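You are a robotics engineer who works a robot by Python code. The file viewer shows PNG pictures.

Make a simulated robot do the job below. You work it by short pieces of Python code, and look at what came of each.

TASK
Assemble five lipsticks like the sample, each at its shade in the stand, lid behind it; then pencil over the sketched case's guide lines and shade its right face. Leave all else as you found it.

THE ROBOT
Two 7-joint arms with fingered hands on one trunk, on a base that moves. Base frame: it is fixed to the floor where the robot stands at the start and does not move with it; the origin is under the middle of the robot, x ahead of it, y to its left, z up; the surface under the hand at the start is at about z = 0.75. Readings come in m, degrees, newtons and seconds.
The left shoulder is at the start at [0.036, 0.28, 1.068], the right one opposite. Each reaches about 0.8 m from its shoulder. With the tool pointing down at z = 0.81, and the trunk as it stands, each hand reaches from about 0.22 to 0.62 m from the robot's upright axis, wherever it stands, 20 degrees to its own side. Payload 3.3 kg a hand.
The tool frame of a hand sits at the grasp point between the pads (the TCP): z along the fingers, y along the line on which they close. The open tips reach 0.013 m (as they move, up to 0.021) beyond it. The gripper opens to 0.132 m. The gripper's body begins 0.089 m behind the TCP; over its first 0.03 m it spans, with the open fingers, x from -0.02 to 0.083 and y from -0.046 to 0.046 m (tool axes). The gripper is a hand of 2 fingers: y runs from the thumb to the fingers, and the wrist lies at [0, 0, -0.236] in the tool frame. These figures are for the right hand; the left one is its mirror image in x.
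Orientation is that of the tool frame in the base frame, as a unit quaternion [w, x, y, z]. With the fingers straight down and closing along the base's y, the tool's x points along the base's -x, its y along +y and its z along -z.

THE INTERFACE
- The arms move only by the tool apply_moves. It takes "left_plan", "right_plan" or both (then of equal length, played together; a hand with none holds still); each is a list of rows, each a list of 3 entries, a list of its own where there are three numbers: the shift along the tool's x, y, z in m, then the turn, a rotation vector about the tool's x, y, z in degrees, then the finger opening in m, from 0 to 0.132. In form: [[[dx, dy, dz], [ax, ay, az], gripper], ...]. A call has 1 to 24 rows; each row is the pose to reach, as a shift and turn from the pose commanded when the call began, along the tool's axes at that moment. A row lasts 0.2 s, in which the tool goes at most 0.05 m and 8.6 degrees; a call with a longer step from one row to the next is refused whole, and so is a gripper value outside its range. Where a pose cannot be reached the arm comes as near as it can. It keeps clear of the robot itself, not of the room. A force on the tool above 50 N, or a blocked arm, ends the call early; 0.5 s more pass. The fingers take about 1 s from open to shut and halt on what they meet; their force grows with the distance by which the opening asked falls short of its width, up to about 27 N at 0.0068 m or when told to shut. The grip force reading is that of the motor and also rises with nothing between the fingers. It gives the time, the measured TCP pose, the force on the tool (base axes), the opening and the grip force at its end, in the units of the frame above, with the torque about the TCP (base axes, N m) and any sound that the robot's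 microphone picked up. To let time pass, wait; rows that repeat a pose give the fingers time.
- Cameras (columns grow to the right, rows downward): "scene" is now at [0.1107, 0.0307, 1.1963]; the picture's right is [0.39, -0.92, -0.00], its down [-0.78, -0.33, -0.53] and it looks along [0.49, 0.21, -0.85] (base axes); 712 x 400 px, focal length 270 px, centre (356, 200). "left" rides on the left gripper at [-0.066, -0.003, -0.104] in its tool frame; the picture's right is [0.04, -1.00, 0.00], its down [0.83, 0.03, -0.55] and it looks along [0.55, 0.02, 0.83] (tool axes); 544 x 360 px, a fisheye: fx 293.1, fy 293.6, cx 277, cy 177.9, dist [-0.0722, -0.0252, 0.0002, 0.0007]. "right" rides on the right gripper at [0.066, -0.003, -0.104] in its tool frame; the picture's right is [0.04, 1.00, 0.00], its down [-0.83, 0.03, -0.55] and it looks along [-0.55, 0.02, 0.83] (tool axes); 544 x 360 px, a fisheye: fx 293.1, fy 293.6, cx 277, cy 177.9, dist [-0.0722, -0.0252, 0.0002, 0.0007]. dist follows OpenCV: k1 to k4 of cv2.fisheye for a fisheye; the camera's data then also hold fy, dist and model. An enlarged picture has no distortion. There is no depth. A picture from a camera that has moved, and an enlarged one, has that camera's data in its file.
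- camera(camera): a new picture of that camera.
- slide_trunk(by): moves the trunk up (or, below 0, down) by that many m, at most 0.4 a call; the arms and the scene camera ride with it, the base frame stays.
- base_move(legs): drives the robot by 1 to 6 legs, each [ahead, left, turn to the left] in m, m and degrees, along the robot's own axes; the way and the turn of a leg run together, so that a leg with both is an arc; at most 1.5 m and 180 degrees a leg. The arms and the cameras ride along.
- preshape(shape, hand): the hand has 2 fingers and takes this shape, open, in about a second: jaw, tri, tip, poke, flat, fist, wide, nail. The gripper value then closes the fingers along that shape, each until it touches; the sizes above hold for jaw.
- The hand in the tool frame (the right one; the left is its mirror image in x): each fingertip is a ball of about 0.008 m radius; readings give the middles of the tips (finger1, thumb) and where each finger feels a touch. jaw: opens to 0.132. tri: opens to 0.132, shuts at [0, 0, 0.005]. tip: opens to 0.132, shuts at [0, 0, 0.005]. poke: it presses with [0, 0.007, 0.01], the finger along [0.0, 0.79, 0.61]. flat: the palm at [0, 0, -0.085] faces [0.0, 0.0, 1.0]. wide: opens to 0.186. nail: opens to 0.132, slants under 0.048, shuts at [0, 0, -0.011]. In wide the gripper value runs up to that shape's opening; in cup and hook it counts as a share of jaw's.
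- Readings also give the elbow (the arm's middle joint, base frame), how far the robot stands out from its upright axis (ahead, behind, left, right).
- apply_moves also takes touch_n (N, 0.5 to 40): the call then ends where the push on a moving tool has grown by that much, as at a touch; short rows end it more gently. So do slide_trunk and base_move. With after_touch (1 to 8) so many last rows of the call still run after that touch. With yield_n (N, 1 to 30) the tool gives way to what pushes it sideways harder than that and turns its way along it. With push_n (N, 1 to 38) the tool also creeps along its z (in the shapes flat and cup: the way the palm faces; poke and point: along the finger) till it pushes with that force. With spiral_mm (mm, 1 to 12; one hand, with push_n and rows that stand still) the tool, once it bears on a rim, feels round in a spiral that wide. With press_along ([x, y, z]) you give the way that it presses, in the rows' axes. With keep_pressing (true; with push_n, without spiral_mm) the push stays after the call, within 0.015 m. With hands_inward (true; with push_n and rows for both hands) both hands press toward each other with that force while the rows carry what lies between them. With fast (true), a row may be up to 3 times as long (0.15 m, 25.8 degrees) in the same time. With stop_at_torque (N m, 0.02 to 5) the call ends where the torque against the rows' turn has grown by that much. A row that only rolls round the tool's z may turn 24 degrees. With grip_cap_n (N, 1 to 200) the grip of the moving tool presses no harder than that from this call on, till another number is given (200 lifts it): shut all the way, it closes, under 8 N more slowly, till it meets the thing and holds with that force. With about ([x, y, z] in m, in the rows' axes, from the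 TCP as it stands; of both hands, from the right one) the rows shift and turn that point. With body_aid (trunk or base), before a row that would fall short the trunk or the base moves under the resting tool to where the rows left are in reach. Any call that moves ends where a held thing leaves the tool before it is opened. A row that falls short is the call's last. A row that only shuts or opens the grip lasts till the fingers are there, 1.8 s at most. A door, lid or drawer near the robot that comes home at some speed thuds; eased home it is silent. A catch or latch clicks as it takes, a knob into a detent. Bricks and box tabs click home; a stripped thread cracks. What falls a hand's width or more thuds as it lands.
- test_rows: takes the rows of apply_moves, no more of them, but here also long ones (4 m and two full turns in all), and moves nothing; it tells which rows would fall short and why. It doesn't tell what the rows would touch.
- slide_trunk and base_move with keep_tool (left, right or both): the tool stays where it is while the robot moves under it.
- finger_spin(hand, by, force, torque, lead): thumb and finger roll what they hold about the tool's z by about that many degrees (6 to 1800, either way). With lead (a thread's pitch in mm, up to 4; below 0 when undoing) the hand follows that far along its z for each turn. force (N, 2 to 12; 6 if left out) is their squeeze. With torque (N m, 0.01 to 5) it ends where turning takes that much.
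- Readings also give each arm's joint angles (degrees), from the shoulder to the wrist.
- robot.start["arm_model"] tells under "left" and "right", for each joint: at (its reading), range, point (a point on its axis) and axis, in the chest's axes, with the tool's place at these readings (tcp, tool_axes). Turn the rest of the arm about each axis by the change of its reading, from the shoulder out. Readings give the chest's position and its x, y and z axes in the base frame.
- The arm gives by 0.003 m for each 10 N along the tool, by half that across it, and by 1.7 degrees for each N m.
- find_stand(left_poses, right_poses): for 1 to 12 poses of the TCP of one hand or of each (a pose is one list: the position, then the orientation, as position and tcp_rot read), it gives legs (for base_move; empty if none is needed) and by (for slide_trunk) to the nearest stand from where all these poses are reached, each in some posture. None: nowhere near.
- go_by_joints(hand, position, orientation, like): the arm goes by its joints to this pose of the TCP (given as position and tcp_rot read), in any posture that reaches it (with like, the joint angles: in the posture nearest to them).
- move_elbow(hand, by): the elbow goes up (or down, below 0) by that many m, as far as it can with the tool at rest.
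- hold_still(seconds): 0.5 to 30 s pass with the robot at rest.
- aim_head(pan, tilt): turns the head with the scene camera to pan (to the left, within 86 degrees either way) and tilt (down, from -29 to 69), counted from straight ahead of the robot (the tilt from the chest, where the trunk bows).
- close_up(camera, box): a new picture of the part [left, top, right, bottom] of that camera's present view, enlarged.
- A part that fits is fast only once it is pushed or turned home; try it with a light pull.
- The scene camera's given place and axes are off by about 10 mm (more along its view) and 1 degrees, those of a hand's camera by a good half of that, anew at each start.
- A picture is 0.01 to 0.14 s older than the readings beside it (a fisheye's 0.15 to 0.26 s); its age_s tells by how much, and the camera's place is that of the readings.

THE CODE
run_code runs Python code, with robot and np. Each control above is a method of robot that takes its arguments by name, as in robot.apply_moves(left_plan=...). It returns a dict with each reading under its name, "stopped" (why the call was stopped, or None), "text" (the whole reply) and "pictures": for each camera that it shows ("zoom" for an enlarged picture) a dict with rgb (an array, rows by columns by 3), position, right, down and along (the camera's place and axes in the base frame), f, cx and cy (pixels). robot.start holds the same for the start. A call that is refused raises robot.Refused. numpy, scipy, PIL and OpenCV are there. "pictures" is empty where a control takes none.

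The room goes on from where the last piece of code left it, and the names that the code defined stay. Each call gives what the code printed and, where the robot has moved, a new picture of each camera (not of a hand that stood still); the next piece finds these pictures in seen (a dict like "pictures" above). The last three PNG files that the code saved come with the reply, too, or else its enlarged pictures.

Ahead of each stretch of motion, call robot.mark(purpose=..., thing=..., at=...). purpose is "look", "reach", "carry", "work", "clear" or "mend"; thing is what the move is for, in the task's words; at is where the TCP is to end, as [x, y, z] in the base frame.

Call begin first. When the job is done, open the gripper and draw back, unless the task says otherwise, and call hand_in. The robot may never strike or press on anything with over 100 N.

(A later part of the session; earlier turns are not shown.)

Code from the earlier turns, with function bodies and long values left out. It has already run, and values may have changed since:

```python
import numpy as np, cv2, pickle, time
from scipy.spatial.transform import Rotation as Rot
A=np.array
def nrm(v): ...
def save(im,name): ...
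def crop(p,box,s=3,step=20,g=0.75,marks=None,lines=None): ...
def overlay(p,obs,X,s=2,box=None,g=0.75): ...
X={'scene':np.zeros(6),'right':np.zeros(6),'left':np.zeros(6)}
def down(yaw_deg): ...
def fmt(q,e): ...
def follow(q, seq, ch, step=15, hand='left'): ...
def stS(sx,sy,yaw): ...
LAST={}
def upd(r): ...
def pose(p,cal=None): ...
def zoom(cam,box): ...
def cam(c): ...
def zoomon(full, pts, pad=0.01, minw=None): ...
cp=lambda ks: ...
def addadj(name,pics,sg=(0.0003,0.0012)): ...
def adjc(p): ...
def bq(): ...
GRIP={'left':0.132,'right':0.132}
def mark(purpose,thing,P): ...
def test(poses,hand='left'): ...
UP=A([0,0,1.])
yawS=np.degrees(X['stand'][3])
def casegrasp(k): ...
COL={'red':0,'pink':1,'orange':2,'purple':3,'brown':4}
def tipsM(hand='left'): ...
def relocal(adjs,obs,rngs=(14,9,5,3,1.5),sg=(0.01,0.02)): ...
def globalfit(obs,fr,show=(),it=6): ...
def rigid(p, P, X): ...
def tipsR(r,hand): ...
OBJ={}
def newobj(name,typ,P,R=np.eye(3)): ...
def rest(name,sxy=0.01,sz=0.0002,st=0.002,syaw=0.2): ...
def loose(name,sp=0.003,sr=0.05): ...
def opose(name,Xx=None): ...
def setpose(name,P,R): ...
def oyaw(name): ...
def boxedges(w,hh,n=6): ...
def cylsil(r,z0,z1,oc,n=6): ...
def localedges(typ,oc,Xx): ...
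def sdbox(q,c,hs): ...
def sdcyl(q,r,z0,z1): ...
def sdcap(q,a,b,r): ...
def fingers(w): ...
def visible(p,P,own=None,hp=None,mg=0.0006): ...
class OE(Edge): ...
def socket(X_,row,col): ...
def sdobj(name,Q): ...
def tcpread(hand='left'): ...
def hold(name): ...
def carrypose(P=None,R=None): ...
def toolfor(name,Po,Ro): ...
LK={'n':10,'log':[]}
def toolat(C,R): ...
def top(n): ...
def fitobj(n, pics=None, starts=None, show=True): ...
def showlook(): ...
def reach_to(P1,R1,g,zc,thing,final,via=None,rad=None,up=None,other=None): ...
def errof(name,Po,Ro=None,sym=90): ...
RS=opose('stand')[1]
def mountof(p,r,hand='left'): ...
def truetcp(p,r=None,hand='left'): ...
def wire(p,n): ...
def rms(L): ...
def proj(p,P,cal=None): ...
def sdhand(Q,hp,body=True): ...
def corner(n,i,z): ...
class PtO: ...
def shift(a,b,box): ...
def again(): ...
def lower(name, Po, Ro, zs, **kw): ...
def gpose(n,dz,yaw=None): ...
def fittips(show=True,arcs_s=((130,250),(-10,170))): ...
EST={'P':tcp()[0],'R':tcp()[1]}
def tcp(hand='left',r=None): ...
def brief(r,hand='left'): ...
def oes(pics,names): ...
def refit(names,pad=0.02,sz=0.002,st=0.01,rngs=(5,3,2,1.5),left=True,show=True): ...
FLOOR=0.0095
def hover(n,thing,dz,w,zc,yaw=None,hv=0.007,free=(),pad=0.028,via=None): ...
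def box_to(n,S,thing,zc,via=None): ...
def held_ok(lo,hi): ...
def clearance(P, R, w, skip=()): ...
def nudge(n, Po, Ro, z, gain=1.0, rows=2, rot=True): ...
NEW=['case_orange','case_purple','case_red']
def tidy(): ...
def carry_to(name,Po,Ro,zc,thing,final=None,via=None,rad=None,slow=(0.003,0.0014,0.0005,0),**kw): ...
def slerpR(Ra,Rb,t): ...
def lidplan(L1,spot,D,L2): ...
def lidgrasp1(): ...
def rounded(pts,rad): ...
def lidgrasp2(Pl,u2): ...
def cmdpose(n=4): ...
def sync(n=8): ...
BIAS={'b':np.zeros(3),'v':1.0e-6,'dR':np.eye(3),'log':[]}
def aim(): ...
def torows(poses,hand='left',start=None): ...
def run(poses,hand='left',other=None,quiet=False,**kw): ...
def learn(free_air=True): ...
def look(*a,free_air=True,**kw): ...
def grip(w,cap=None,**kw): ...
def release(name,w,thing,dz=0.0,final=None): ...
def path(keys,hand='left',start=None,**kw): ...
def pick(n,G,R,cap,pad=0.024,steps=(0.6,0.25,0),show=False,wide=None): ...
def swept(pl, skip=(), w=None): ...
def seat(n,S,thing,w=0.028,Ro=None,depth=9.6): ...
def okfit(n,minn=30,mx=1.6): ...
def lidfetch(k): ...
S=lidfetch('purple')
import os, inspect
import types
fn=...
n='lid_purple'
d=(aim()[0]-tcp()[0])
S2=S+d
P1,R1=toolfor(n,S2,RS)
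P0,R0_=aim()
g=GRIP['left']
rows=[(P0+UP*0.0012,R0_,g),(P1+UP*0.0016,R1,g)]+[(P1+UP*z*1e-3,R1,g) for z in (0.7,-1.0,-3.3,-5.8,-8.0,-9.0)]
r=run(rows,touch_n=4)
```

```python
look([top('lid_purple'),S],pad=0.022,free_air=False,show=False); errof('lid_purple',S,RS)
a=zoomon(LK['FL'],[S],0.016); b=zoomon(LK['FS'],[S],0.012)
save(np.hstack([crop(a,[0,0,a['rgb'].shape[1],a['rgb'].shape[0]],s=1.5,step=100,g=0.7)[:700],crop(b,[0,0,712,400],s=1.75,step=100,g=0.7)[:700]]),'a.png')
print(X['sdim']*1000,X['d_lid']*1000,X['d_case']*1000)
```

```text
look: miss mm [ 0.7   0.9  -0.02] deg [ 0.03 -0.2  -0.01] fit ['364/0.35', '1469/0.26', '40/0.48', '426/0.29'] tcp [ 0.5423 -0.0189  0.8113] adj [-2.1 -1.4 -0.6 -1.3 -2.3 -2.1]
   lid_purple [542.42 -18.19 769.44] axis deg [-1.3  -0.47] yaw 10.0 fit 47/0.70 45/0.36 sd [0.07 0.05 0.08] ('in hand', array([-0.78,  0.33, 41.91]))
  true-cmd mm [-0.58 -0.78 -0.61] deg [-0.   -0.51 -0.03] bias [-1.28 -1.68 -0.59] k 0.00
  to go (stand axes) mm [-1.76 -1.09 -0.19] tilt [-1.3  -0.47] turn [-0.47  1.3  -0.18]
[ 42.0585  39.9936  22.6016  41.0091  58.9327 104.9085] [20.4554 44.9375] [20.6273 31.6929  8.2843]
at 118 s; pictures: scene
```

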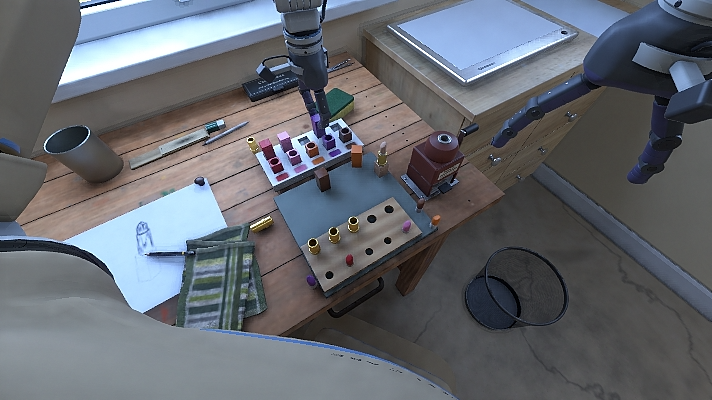

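View /workdir/runs/start0/a.png

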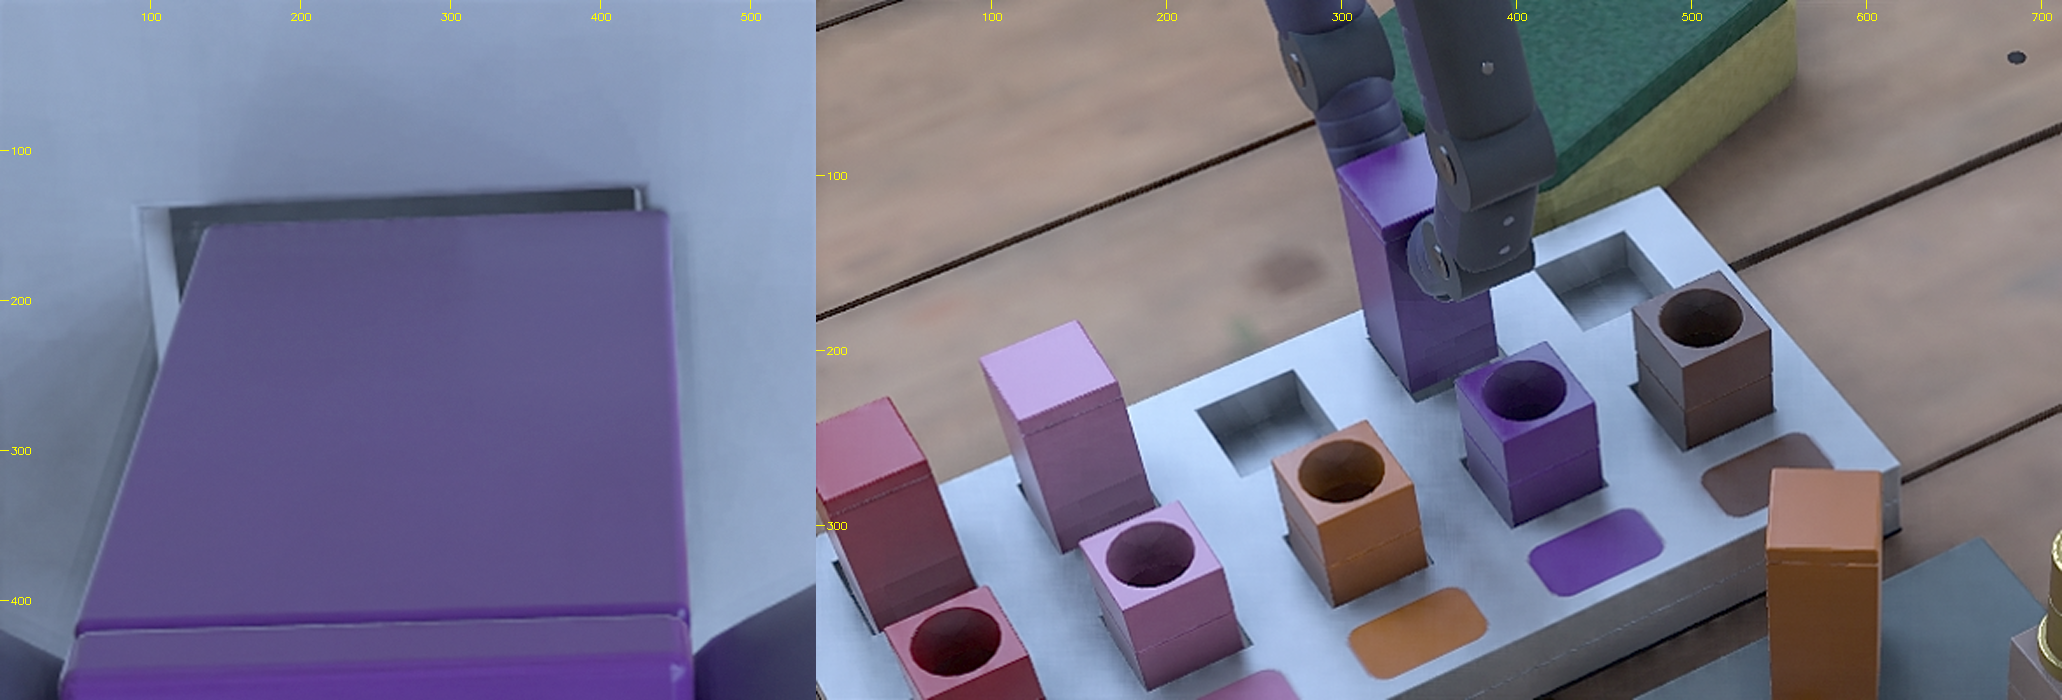

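```python
a['hp']=LK['tl']['hp']; b['hp']=LK['tl']['hp']
oo=oes([a,b],['lid_purple','stand'])
for o in oo: o.measure(X,6 if o.p is a else 2)
save(np.hstack([overlay(a,oo,X,s=1.5,g=0.7)[:700],overlay(b,oo,X,s=5,box=[300,130,470,270],g=0.7)[:700]]),'a.png')
for P,e,dr,fa in BIAS['log']: print((P*1000).round(1),(e*1000).round(2),dr.round(2),fa)
for L_ in LK['log'][-14:]: print((L_[2]*1000).round(2),np.round(L_[3],1))
```

```text
[572.6 225.  765.2] [ 0.62 -0.54  0.75] [ 0.13  0.35 -0.07] True
[572.4 223.8 763.6] [ 0.42 -1.7   0.21] [ 0.16  0.4  -0.08] True
[523.6  61.1 812.3] [-1.28 -1.32 -0.58] [-0.25 -0.1   0.01] True
[401.4  54.6 807.6] [-0.66 -0.36 -0.08] [ 0.04 -0.23 -0.08] True
[399.8  53.8 800.2] [-1.7  -0.79 -0.61] [ 0.11 -0.3  -0.12] True
[520.   98.1 814.5] [-1.29 -1.28 -0.3 ] [ 0.03 -0.46 -0.08] True
[413.7 -21.9 807. ] [-1.46 -1.73 -0.57] [ 0.05 -0.39 -0.26] True
[413.6 -21.1 799.8] [-1.5  -1.51 -1.04] [ 0.04 -0.41  0.23] True
[541.8 -20.5 815.5] [-1.09 -2.13 -0.49] [-0.06 -0.27 -0.08] True
[542.2 -20.5 811.1] [-1.8  -2.34 -1.11] [-0.08 -0.54 -0.2 ] False
[542.3 -18.9 811.3] [-0.58 -0.78 -0.61] [-0.   -0.51 -0.03] False
[-1.15 -1.82 -1.51] [ 112.8   48.8 -127.5   58.7  -62.9   25.   -11.7]
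[-1.53 -1.57 -0.26] [ 108.8   48.9 -122.3   56.4  -64.6   22.4  -11.8]
[ 0.66 -0.84 -0.24] [ 127.    52.1 -146.8   84.1  -71.3   30.3 -141.1]
[ 0.93 -0.44  0.96] [ 135.3  125.5 -139.3  139.3  -44.2  -46.3 -172.8]
[-0.17 -0.6  -0.38] [ 137.2  126.3 -139.6  139.4  -46.4  -46.5 -172.4]
[-1.75 -2.55 -0.84] [ 98.7  84.  -98.6 126.3 -45.2  -6.5   2.5]
[-1.71 -1.16  0.43] [ 123.6   34.9 -115.9  124.8  -69.8   14.5   51.5]
[-2.19 -0.77 -0.53] [ 122.2   34.6 -116.3  124.4  -69.3   13.2   50.9]
[-0.42 -1.06 -0.55] [ 129.    45.5 -129.2  104.5  -71.1   21.    17.5]
[-1.98 -1.27 -2.22] [ 120.9   22.3 -116.8  104.5  -68.1   19.5   44.5]
[-0.41 -2.13 -1.56] [ 120.    22.4 -117.1  104.7  -67.6   18.4   44.6]
[-2.25 -1.89 -1.04] [ 120.1   21.5 -129.1   73.4  -68.5   31.3   13.3]
[-1.56 -0.44 -0.92] [ 119.6   21.3 -129.    73.7  -68.3   30.3   13.8]
[ 0.36 -0.74 -1.05] [ 119.9   22.4 -128.3   75.5  -68.3   28.8   14.9]
at 118 s; pictures: a.png
```

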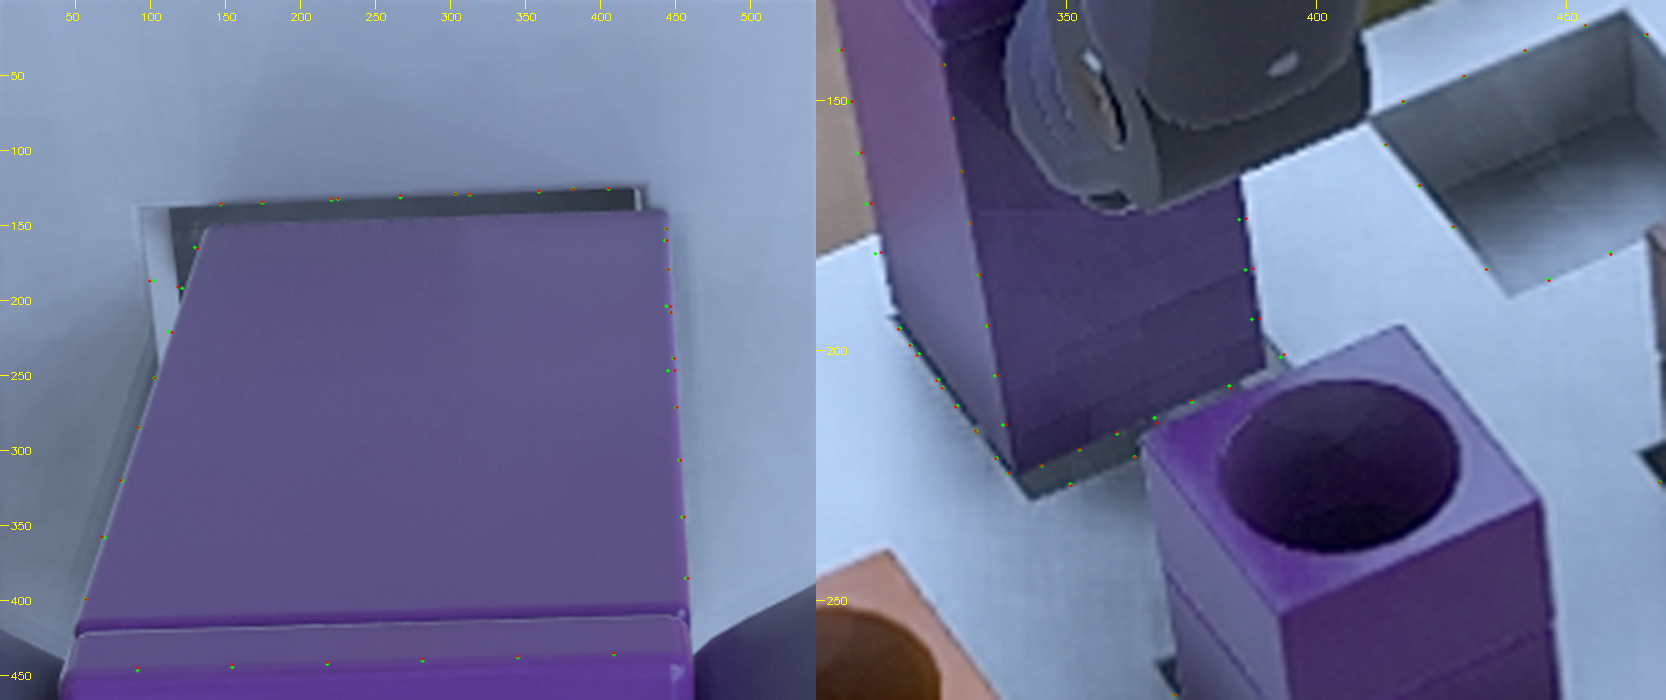

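```python
n='lid_purple'
Po,Ro=opose(n); Po=Po+RS@A([0,-0.0009,0]); Ro=Rot.from_rotvec(RS[:,0]*np.radians(-0.9)).as_matrix()@Ro
setpose(n,Po,Ro); hold(n); errof(n,S,RS)
P0,R0_=aim(); g=GRIP['left']
P1,R1=toolfor(n,S+UP*0.002,RS); P1=P1+(P0-tcp()[0])*A([0.5,0.5,0]); print((P1-P0)*1000)
mark('mend','purple lid',toolfor(n,S-UP*FLOOR,RS)[0])
run([(P0+UP*0.0015,R0_,g),((P0+P1)/2+UP*0.001,slerpR(R0_,R1,0.5),g),(P1,R1,g)]); carrypose()
look([top(n),S],pad=0.022); errof(n,S,RS)
```

```text
to go (stand axes) mm [-1.76 -0.19 -0.19] tilt [-1.46  0.42] turn [ 0.42  1.46 -0.19]
[-0.2871 -0.3429  1.7856]
t 118.7 P [ 0.5413 -0.0201  0.8132] F [-0.2, 0.7, 0.5] mean None w 0.0178 gf 9.9 touch 2 | stopped: None []
look: miss mm [ 0.48  1.39 -0.04] deg [ 0.05 -0.13  0.17] fit ['380/0.34', '1469/0.25', '40/0.74', '423/0.29'] tcp [ 0.5418 -0.0187  0.8131] adj [-1.8 -1.3 -0.3  0.2 -3.9 -2. ]
   lid_purple [540.85 -17.91 771.03] axis deg [ 0.25 -1.05] yaw 10.2 fit 51/1.41 43/0.38 sd [0.07 0.05 0.07] ('in hand', array([-0.6 ,  0.47, 42.09]))
  true-cmd mm [-0.8  -0.29 -0.63] deg [ 0.03 -0.44  0.15] bias [-1.14 -1.28 -0.6 ] k 0.29
  to go (stand axes) mm [-0.26 -1.64 -1.78] tilt [ 0.25 -1.05] turn [-1.05 -0.24 -0.4 ]
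at 119 s; pictures: scene, look0.png
```

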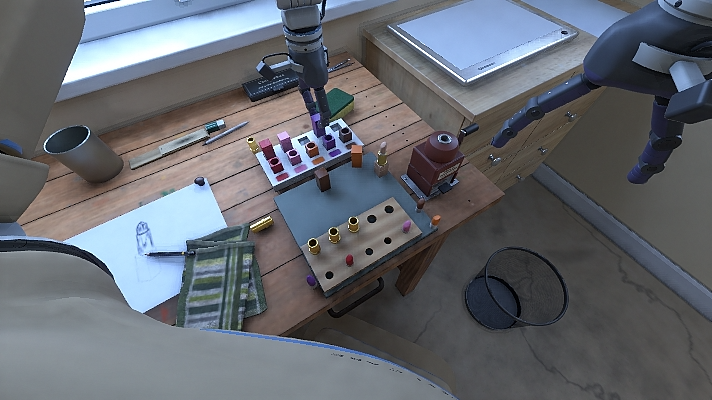

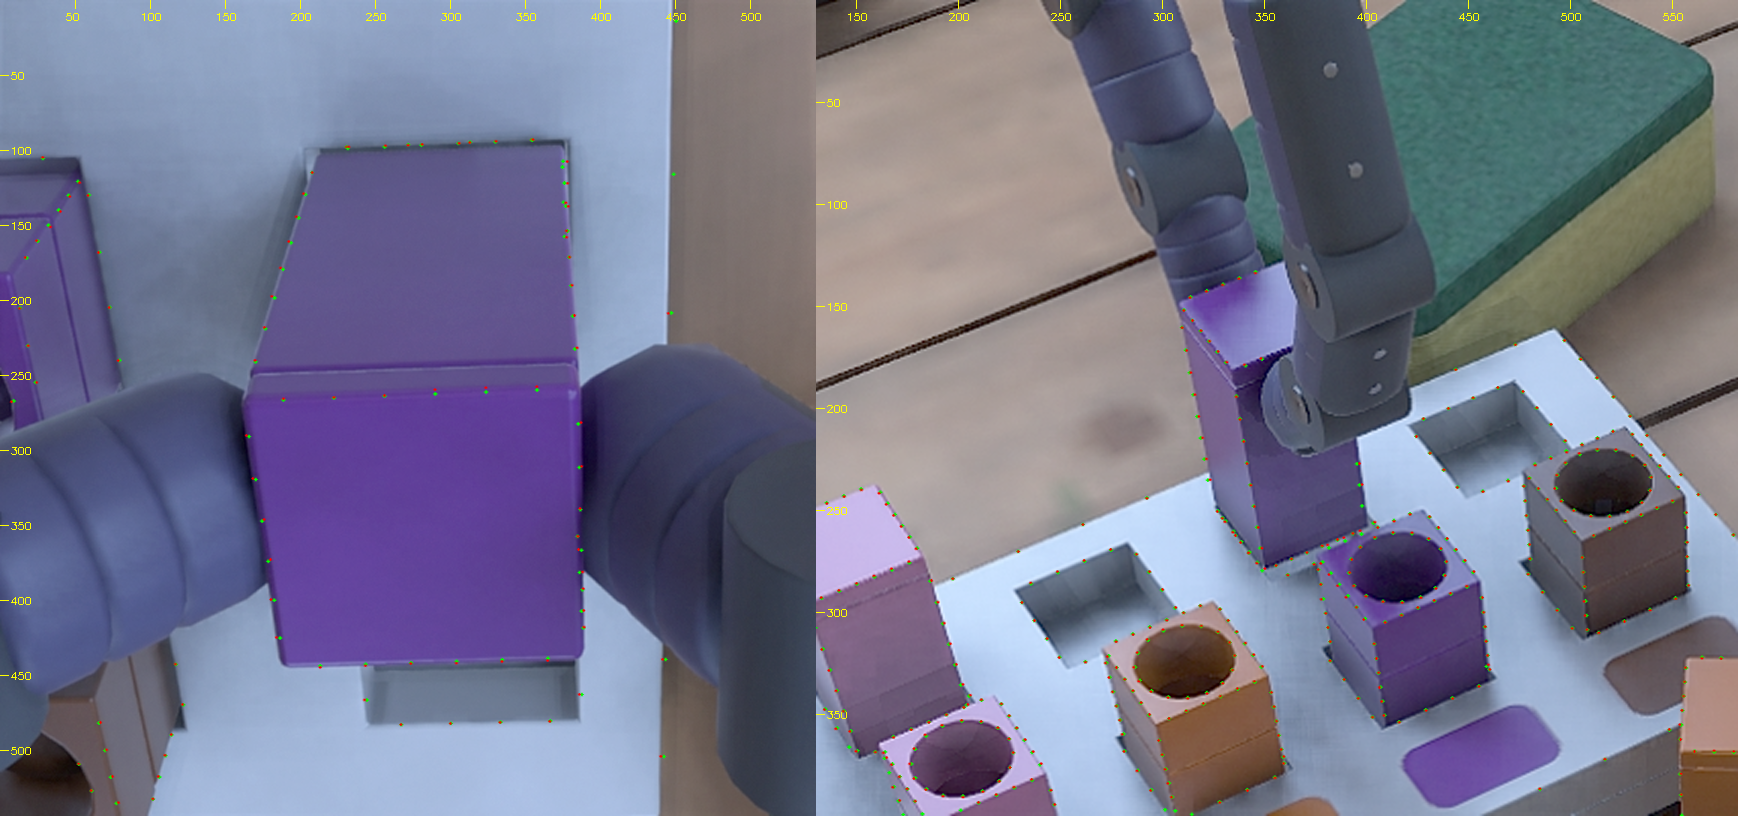

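```python
print({k:LAST[k] for k in LAST if 'chest' in k or 'trunk' in k})
BIAS['b']=A([-0.9,-0.6,-0.6])*1e-3
ok=seat('lid_purple',S,'purple lid',w=0.026,depth=9.2); print(ok)
print({k:LAST[k] for k in LAST if 'chest' in k or 'trunk' in k})
```

```text
{'trunk travel left (down, up)': [-0.343, 0.418], 'chest position': [0.005, 0.1012, 1.0612], 'chest axes': [[0.716, -0.6929, -0.0851], [0.6954, 0.7186, -0.0008], [0.0617, -0.0586, 0.9964]]}
t 120.8 P [ 0.5416 -0.0191  0.8108] F [0.5, 0.5, 1.5] mean None w 0.0178 gf 9.6 touch 2 | stopped: stopped in row 5 (left hand): the force on the tool changed by as much as was asked; the commanded pose now lies on the row's line, as far along as the tool got []
  foot z over rim -0.49 mm
NOT IN
False
{'trunk travel left (down, up)': [-0.343, 0.418], 'chest position': [0.0048, 0.1013, 1.0611], 'chest axes': [[0.716, -0.6929, -0.0849], [0.6954, 0.7186, -0.0008], [0.0615, -0.0585, 0.9964]]}
at 121 s; pictures: scene
```

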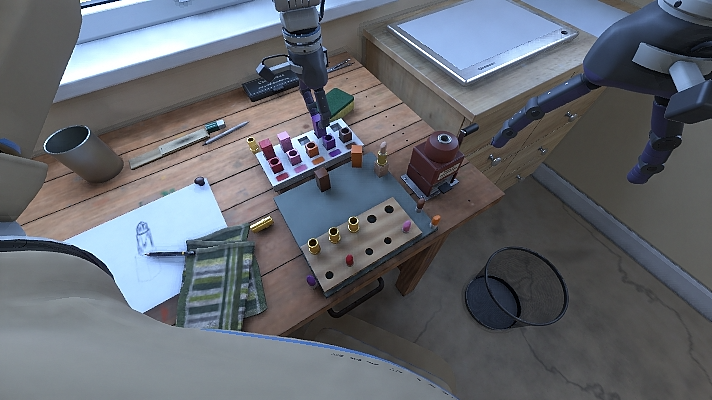

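```python
look([top('lid_purple'),S],pad=0.022,free_air=False,show=False); errof('lid_purple',S,RS)
def footview(n,S,others=['stand'],pa=0.016,fn='a.png'):
    a=zoomon(LK['FL'],[S],pa); b=zoomon(LK['FS'],[S],0.012)
    a['hp']=LK['tl']['hp']; b['hp']=LK['tl']['hp']
    oo=oes([a,b],[n]+others)
    for o in oo: o.measure(X,4 if o.p is a else 1.5)
    u=proj(b,S)[0]; bx=[int(u[0]-85),int(u[1]-80),int(u[0]+85),int(u[1]+60)]
    save(np.hstack([overlay(a,oo,X,s=1.5,g=0.7)[:700],overlay(b,oo,X,s=5,box=bx,g=0.7)[:700]]),fn); return a,b
a,b=footview('lid_purple',S)
print(LAST['left_joint angles'],LAST['left_contact_force'],LAST.get('left_contact_torque'), [k for k in LAST if k.startswith('left')])
```

```text
look: miss mm [ 0.27 -0.56  0.3 ] deg [-0.1   0.19 -0.07] fit ['378/0.35', '1471/0.25', '40/0.56', '426/0.29'] tcp [ 0.5419 -0.0197  0.8112] adj [-2.7 -0.9 -0.5 -0.2 -2.1 -2.1]
   lid_purple [541.53 -18.38 769.05] axis deg [-0.48 -1.47] yaw 10.3 fit 55/0.92 30/0.33 sd [0.05 0.06 0.08] ('in hand', array([-1.82, -0.27, 42.08]))
  true-cmd mm [-0.63 -1.16 -0.3 ] deg [-0.09 -0.22  0.02] bias [-0.9 -0.6 -0.6] k 0.00
  to go (stand axes) mm [-0.84 -1.06  0.19] tilt [-0.48 -1.47] turn [-1.47  0.48 -0.45]
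[119.5, 22.7, -128.2, 74.3, -68.1, 30.0, 13.4] [0.7, -0.3, 0.6] None ['left_position', 'left_tcp_rot', 'left_contact_force', 'left_ft_torque', 'left_gripper_width', 'left_gripper_force', 'left_shape', 'left_fingertips', 'left_joint angles', 'left_elbow', "left joints allow a turn about the tool's z of", 'left_mean force', 'left_touch']
at 121 s; pictures: scene, a.png
```

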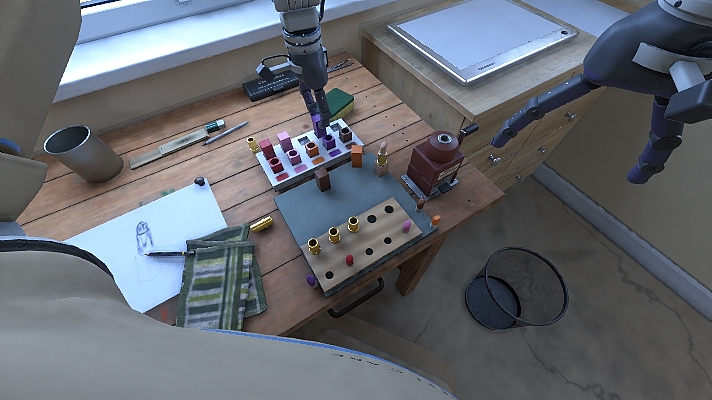

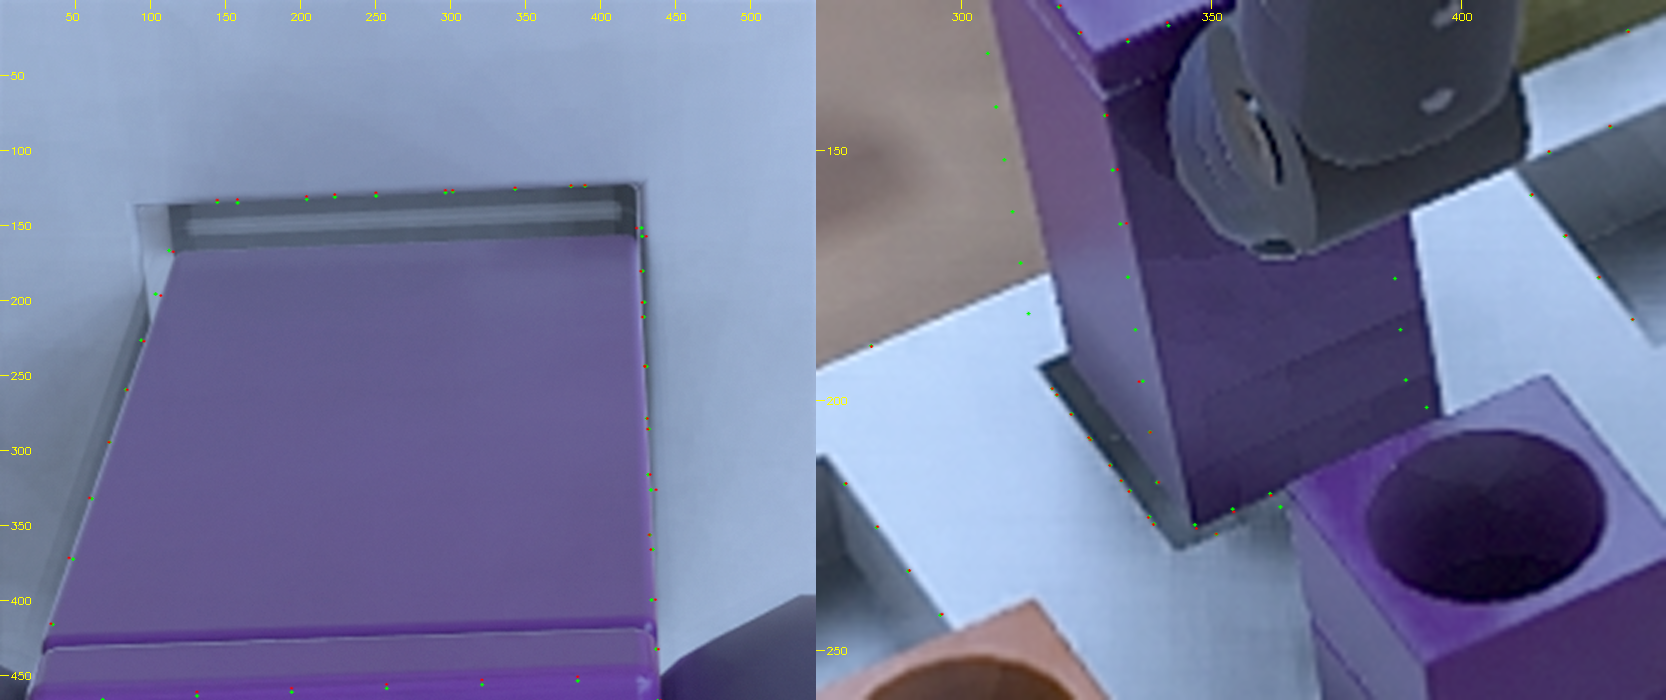

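```python
n='lid_purple'
starts=[(np.zeros(3),RS[:,0]*np.radians(a_)) for a_ in (-2,-3,-4,-5)]
fitobj(n,starts=starts,show=False); errof(n,S,RS)
a,b=footview(n,S)
for k,c_ in COL.items():
    for nm,row in (('case_'+k,0),('lid_'+k,1)):
        if nm in OBJ:
            d=RS.T@(opose(nm)[0]-socket(X,row,c_))
            if np.linalg.norm(d)<0.02: print(nm,(d*1000).round(2),'%.1f'%oyaw(nm))
print(X['d_sleeve']*1000,X['d_bullet']*1000, list(OBJ))
```

```text
fit lid_purple score 69/96 [541.82 -20.8  769.2 ] axis deg [-0.95  1.89] yaw 10.0 ('in hand', array([ 0.62, -0.16, 41.97]))
  to go (stand axes) mm [-0.72  1.38  0.05] tilt [-0.95  1.89] turn [ 1.89  0.94 -0.17]
case_red [-0.7   0.36 -9.52] 9.8
lid_red [ 0.05 -0.55 -9.49] 10.2
case_pink [-0.05  0.34 -9.49] 8.8
lid_pink [-0.09  0.22 -9.5 ] 9.3
case_orange [ 0.07 -0.17 -9.49] 9.3
case_purple [ 0.52 -0.65 -9.49] 9.4
lid_purple [ 0.72 -1.38 -0.05] 10.0
case_brown [-0.46 -0.6  -9.5 ] 9.5
[ 8.0197 38.8184  9.164  11.4232 15.3229  6.3573  7.898   0.3958] [ 6.05   13.6811  5.8    27.    ] ['stand', 'case_pink', 'case_brown', 'case_orange', 'case_red', 'case_purple', 'lid_red', 'lid_brown', 'lid_purple', 'lid_orange', 'slv0', 'slv1', 'slv2', 'slvfar', 'slvly', 'rack', 'bul_red', 'bul_pink', 'bul_purple', 'bul_brown', 'bul_orange', 'case_s', 'slv_s', 'bul_s', 'lid_pink']
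at 121 s; pictures: a.png
```

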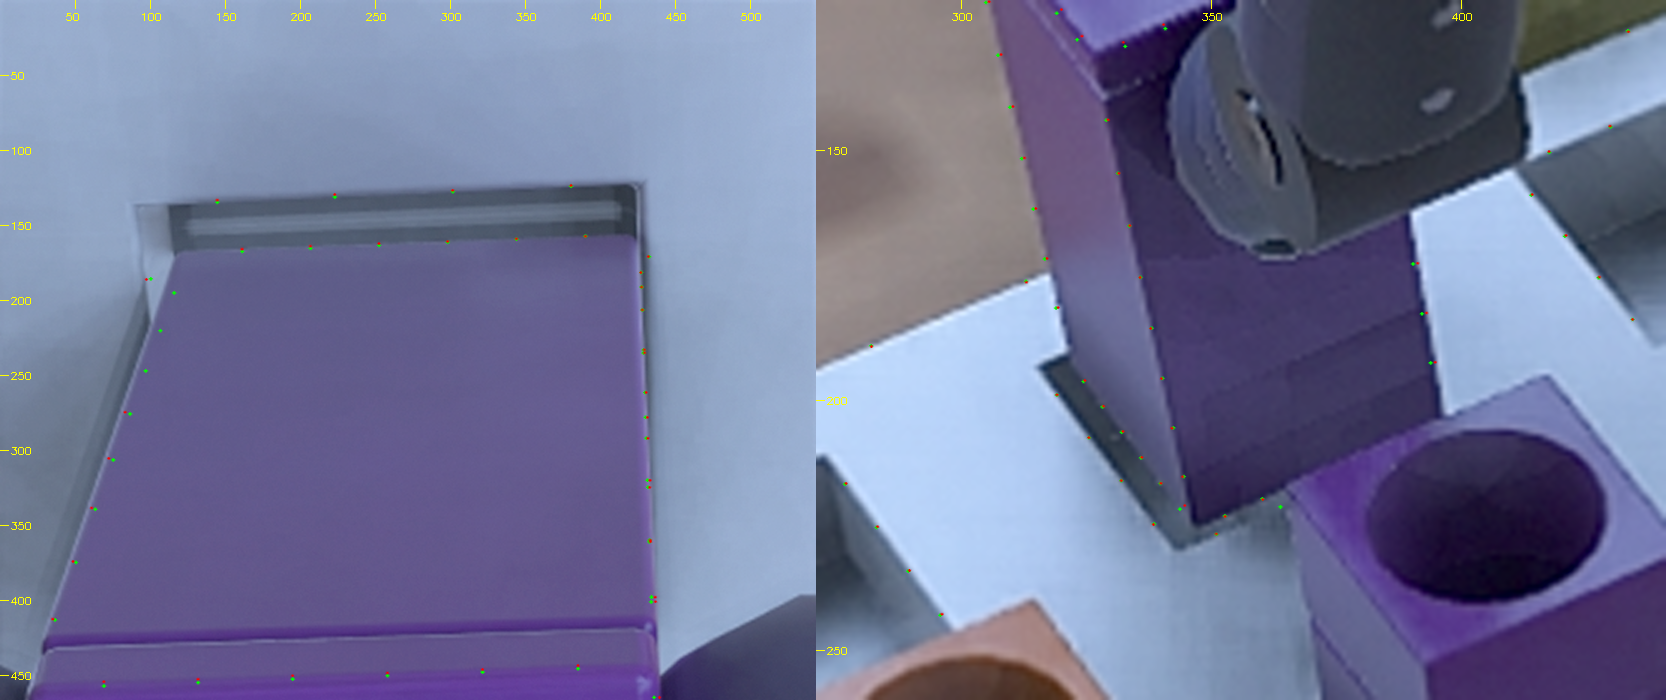

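```python
n='lid_purple'
P0,R0_=aim(); g=GRIP['left']; d=S-opose(n)[0]; d[2]=0; Pt0=tcp()[0]; Po0=opose(n)[0]
mark('mend','purple lid',toolfor(n,S-UP*FLOOR,RS)[0])
run([(P0+UP*0.001,R0_,g),(P0+UP*0.001+d*0.5,R0_,g),(P0+UP*0.001+d,R0_,g)]); 
EST['P']=Pt0+d+UP*0.001; carrypose()
look([top(n),S],pad=0.022,show=False,rngs=(3,2.5,2,1.5)); errof(n,S,RS); print('asked',d*1000,'hand',(tcp()[0]-Pt0)*1000,'foot',(opose(n)[0]-Po0)*1000)
a,b=footview(n,S)
```

```text
t 122.0 P [ 0.5407 -0.0179  0.8118] F [0.4, -0.1, -0.7] mean None w 0.0178 gf 10.2 touch 2 | stopped: None []
look: miss mm [-0.55 -0.48 -0.97] deg [-0.05  0.15 -0.11] fit ['384/0.36', '1477/0.25', '40/0.44', '428/0.30'] tcp [ 0.5404 -0.0189  0.8112] adj [-1.9 -0.7 -1.7 -0.6 -3.8 -2.8]
   lid_purple [540.5  -20.52 769.24] axis deg [-1.22  2.55] yaw 9.8 fit 56/1.27 40/0.32 sd [0.06 0.05 0.08] ('in hand', array([ 1.16, -0.22, 41.96]))
  true-cmd mm [-1.18 -1.63 -1.27] deg [-0.04 -0.25 -0.01] bias [-0.97 -0.85 -0.76] k 0.24
  to go (stand axes) mm [0.53 0.88 0.01] tilt [-1.22  2.55] turn [2.55 1.22 0.05]
asked [-0.943   1.2327  0.    ] hand [-1.4967  0.7557  0.0253] foot [-1.3175  0.2747  0.041 ]
at 123 s; pictures: scene, a.png
```

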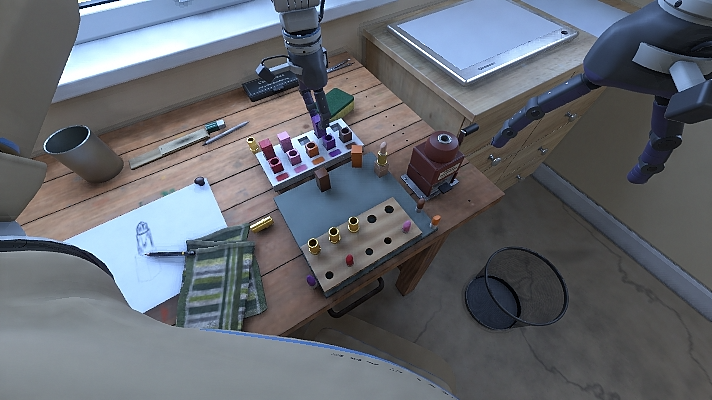

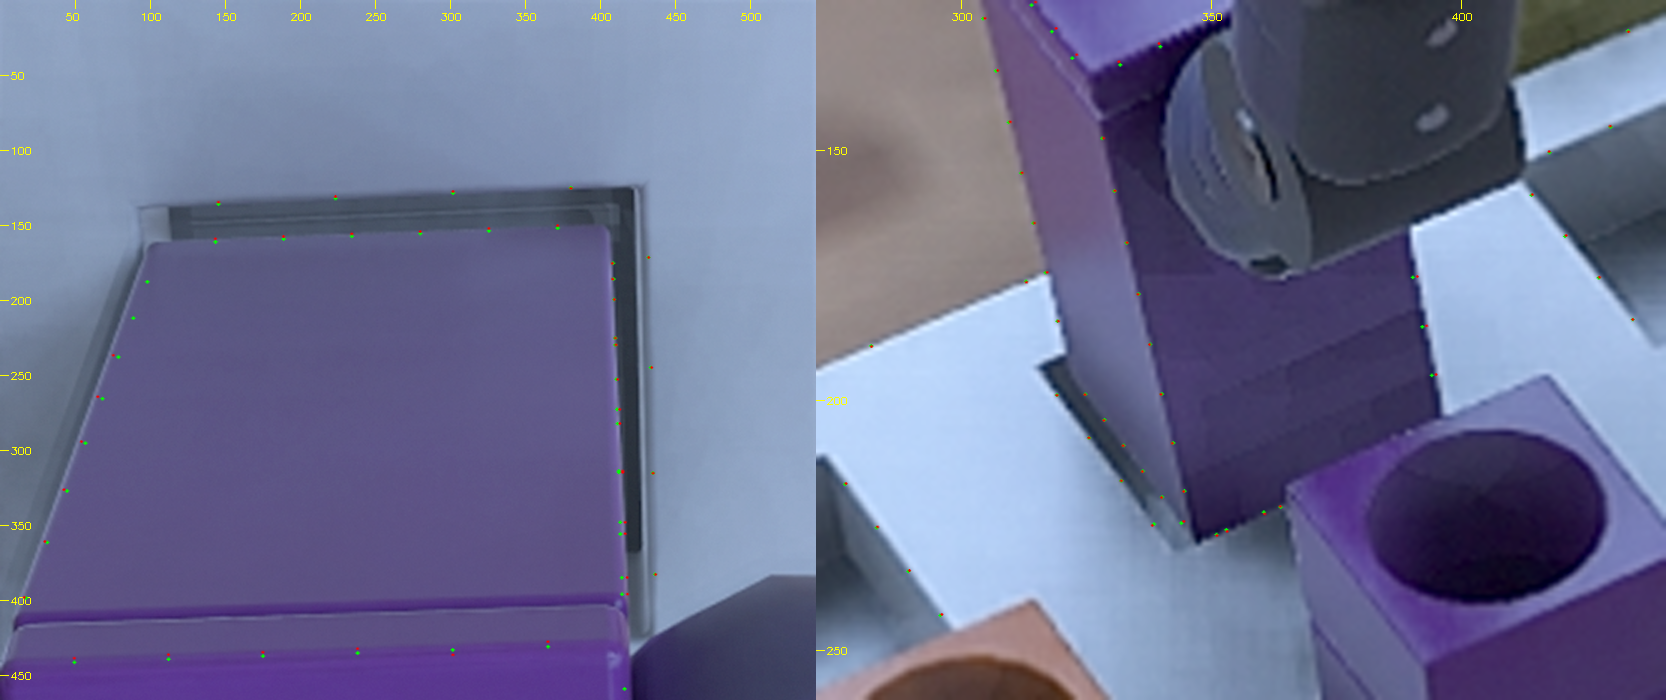

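```python
n='lid_purple'
P0,R0_=aim(); g=GRIP['left']; d=RS@A([0.0006,0.0013,0]); Pt0=tcp()[0]; Po0=opose(n)[0]
mark('mend','purple lid',toolfor(n,S-UP*FLOOR,RS)[0])
rows=[(P0+d*0.6,R0_,g),(P0+d,R0_,g)]+[(P0+d*f+UP*z*1e-3,R0_,g) for z,f in ((-0.8,1),(-2.2,0.9),(-4.5,0.4),(-7,0.0),(-8.7,-0.2))]
r=run(rows,touch_n=4); dz=(aim()[0]-P0)[2]; print(dz)
if dz<-0.006:
    carrypose(); release(n,0.026,'purple lid',final=(S-UP*FLOOR,RS)); NEW.append(n); print('in')
```

```text
t 124.2 P [ 0.5405 -0.0184  0.803 ] F [0.4, 0.3, 0.1] mean None w 0.0178 gf 10.3 touch 2 | stopped: None []
-0.008700000000000041
t 125.3 P [ 0.5405 -0.0184  0.803 ] F [-0.6, -0.2, 0.2] mean [0.23, -0.05, 0.12] w 0.0255 gf 0.0 touch 0 | stopped: None []
in
at 125 s; pictures: scene, left
```

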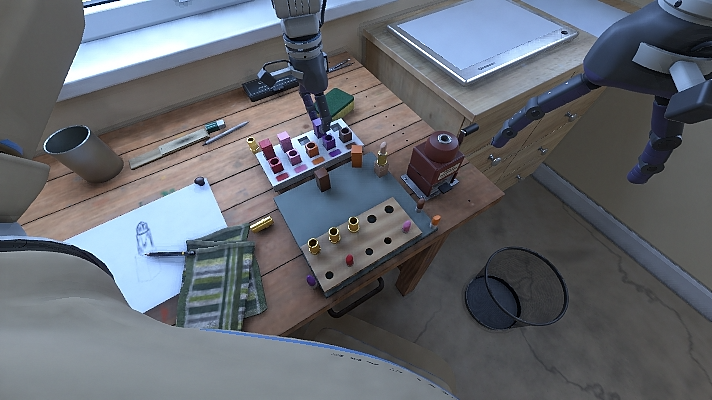

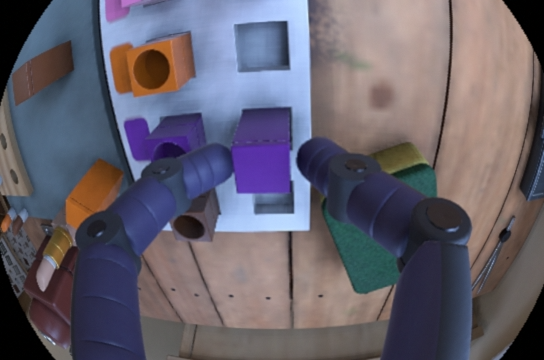

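```python
def tiltR(u,deg,Ro): return Rot.from_rotvec(np.cross(UP,u)*np.radians(deg)).as_matrix()@Ro
def partrows(n,S,u,steps,Ro=None):
    # steps: (shift along u mm, foot centre over rim mm, tilt deg)
    Ro=RS if Ro is None else Ro
    return [toolfor(n,S+u*s_*1e-3+UP*z_*1e-3,tiltR(u,a_,Ro))+(GRIP['left'],) for s_,z_,a_ in steps]
UL=RS@nrm([-1,1,0])
def lidfetch2(k):
    n='lid_'+k; G,R=gpose(n,0.0062); c=clearance(G,R,0.028,[n]); assert c[0][1]>2,c
    G,R=hover(n,k+' lid',0.0062,0.028,0.838,pad=0.026); tidy(); assert okfit(n)
    pick(n,G,R,12); S=socket(X,1,COL[k]); assert held_ok(0.016,0.023) and okfit(n),'grasp doubtful'
    Pp=S-UL*0.0013+UP*0.005; Rp=tiltR(UL,7,RS)
    carry_to(n,Pp,Rp,0.86,k+' lid',final=S-UP*FLOOR)
    look([top(n),S],pad=0.022); errof(n,Pp,Rp); return S
def lidseat(k):
    n='lid_'+k; S=socket(X,1,COL[k])
    rows=partrows(n,S,UL,[(-1.3,3.0,7),(-1.2,1.4,7),(0,0.9,7),(1.3,0.6,7),(1.2,-0.8,6),(0.7,-2.6,4),(0.2,-5,2),(0,-7.6,0.6),(0,-9.0,0)])
    r=run(rows,touch_n=4); carrypose(); z=opose(n)[0][2]-S[2]; print('foot',z*1000)
    if z<-0.006: release(n,0.026,k+' lid',final=(S-UP*FLOOR,RS)); NEW.append(n); return True
    print('NOT IN'); return False
# dry check of the tilted pose at the far socket
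S=socket(X,1,4); Rg=down(np.degrees(yawS)+90) if abs(yawS)<1 else down(yawS+90)
Rt_=tiltR(UL,7,Rg); Pt_=toolat(S+UP*0.005+tiltR(UL,7,RS)[:,2]*0.0388,Rt_)
print(clearance(Pt_,Rt_,0.02,['lid_brown']),clearance(toolat(S+UP*(0.0388-FLOOR),Rg),Rg,0.026,['lid_brown']))
print(test([(toolat(S+UP*(0.0388-FLOOR),Rg),Rg,0.026)]))
S=lidfetch2('brown')
```

```text
[('case_brown', 13.8), ('lid_purple', 19.5), ('case_purple', 25.0)] [('case_brown', 4.1), ('stand', 20.2), ('case_purple', 22.5)]
every row is in reach
left fingertips at the last pose, as now bent (base frame): [[0.528, -0.062, 0.799], [0.569, -0.055, 0.798]]
t 127.2 P [0.4074 0.0163 0.8072] F [0.8, -0.5, -0.5] mean None w 0.0281 gf 0.1 touch 0 | stopped: None []
look: miss mm [-0.85 -0.49  0.86] deg [0.08 0.14 0.1 ] fit ['600/0.32', '1180/0.31', '0/0.00', '281/0.35'] tcp [0.4066 0.0158 0.8081] adj [-3.  -2.3 -0.4 -0.  -1.9 -0.3]
   lid_brown [407.39  16.39 757.46] axis deg [ 0.04 -0.01] yaw 9.9 fit 48/1.04 43/0.16 sd [0.06 0.05 0.08] 
  true-cmd mm [-1.81 -1.33  0.1 ] deg [ 0.06 -0.16  0.12] bias [-1.28 -1.02 -0.45] k 0.36
  to go [-0.51 -0.77  7.67]
   lid_purple [540.88 -19.57 759.75] axis [0. 0.] yaw 9.8 n 0 med 0.00 sd [2.  2.  0.1]
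t 129.6 P [0.4072 0.0164 0.8004] F [0.5, -0.2, -0.7] mean None w 0.0178 gf 11.5 touch 2 | stopped: None []
look: miss mm [-0.17 -0.29 -0.23] deg [-0.02 -0.05 -0.11] fit ['555/0.32', '1133/0.31', '0/0.00', '243/0.34'] tcp [0.407  0.0162 0.8002] adj [-1.1 -0.6 -1.4 -0.4 -1.7 -1.1]
   lid_brown [407.6   16.38 758.5 ] axis deg [-1.7  -0.38] yaw 9.8 fit 54/0.68 41/0.24 sd [0.05 0.05 0.09] ('in hand', array([-0.15, -0.56, 41.66]))
  true-cmd mm [-1.45 -1.31 -0.68] deg [ 0.01 -0.25 -0.02] bias [-1.32 -1.1  -0.51] k 0.27
t 132.6 P [ 0.5453 -0.0567  0.8157] F [-0.3, 0.1, -0.5] mean None w 0.018 gf 12.3 touch 2 | stopped: None []
look: miss mm [-0.23 -0.69  0.06] deg [-0.11  0.28 -0.19] fit ['303/0.38', '1438/0.25', '30/0.74', '354/0.29'] tcp [ 0.5451 -0.0574  0.8157] adj [-1.5 -0.9 -0.9  0.6  0.6 -4. ]
   lid_brown [548.38 -60.65 774.73] axis deg [-5.84  4.56] yaw 9.6 fit 55/0.90 44/0.40 sd [0.06 0.06 0.08] ('in hand', array([ 0.04, -0.6 , 41.25]))
  true-cmd mm [-1.55 -1.8  -0.45] deg [-0.09  0.04 -0.18] bias [-1.42 -1.39 -0.49] k 0.41
  to go (stand axes) mm [ 0.56  0.85 -0.48] tilt [-5.84  4.56] turn [0.49 0.17 0.52]
at 133 s; pictures: scene, left, look0.png, look2.png
```

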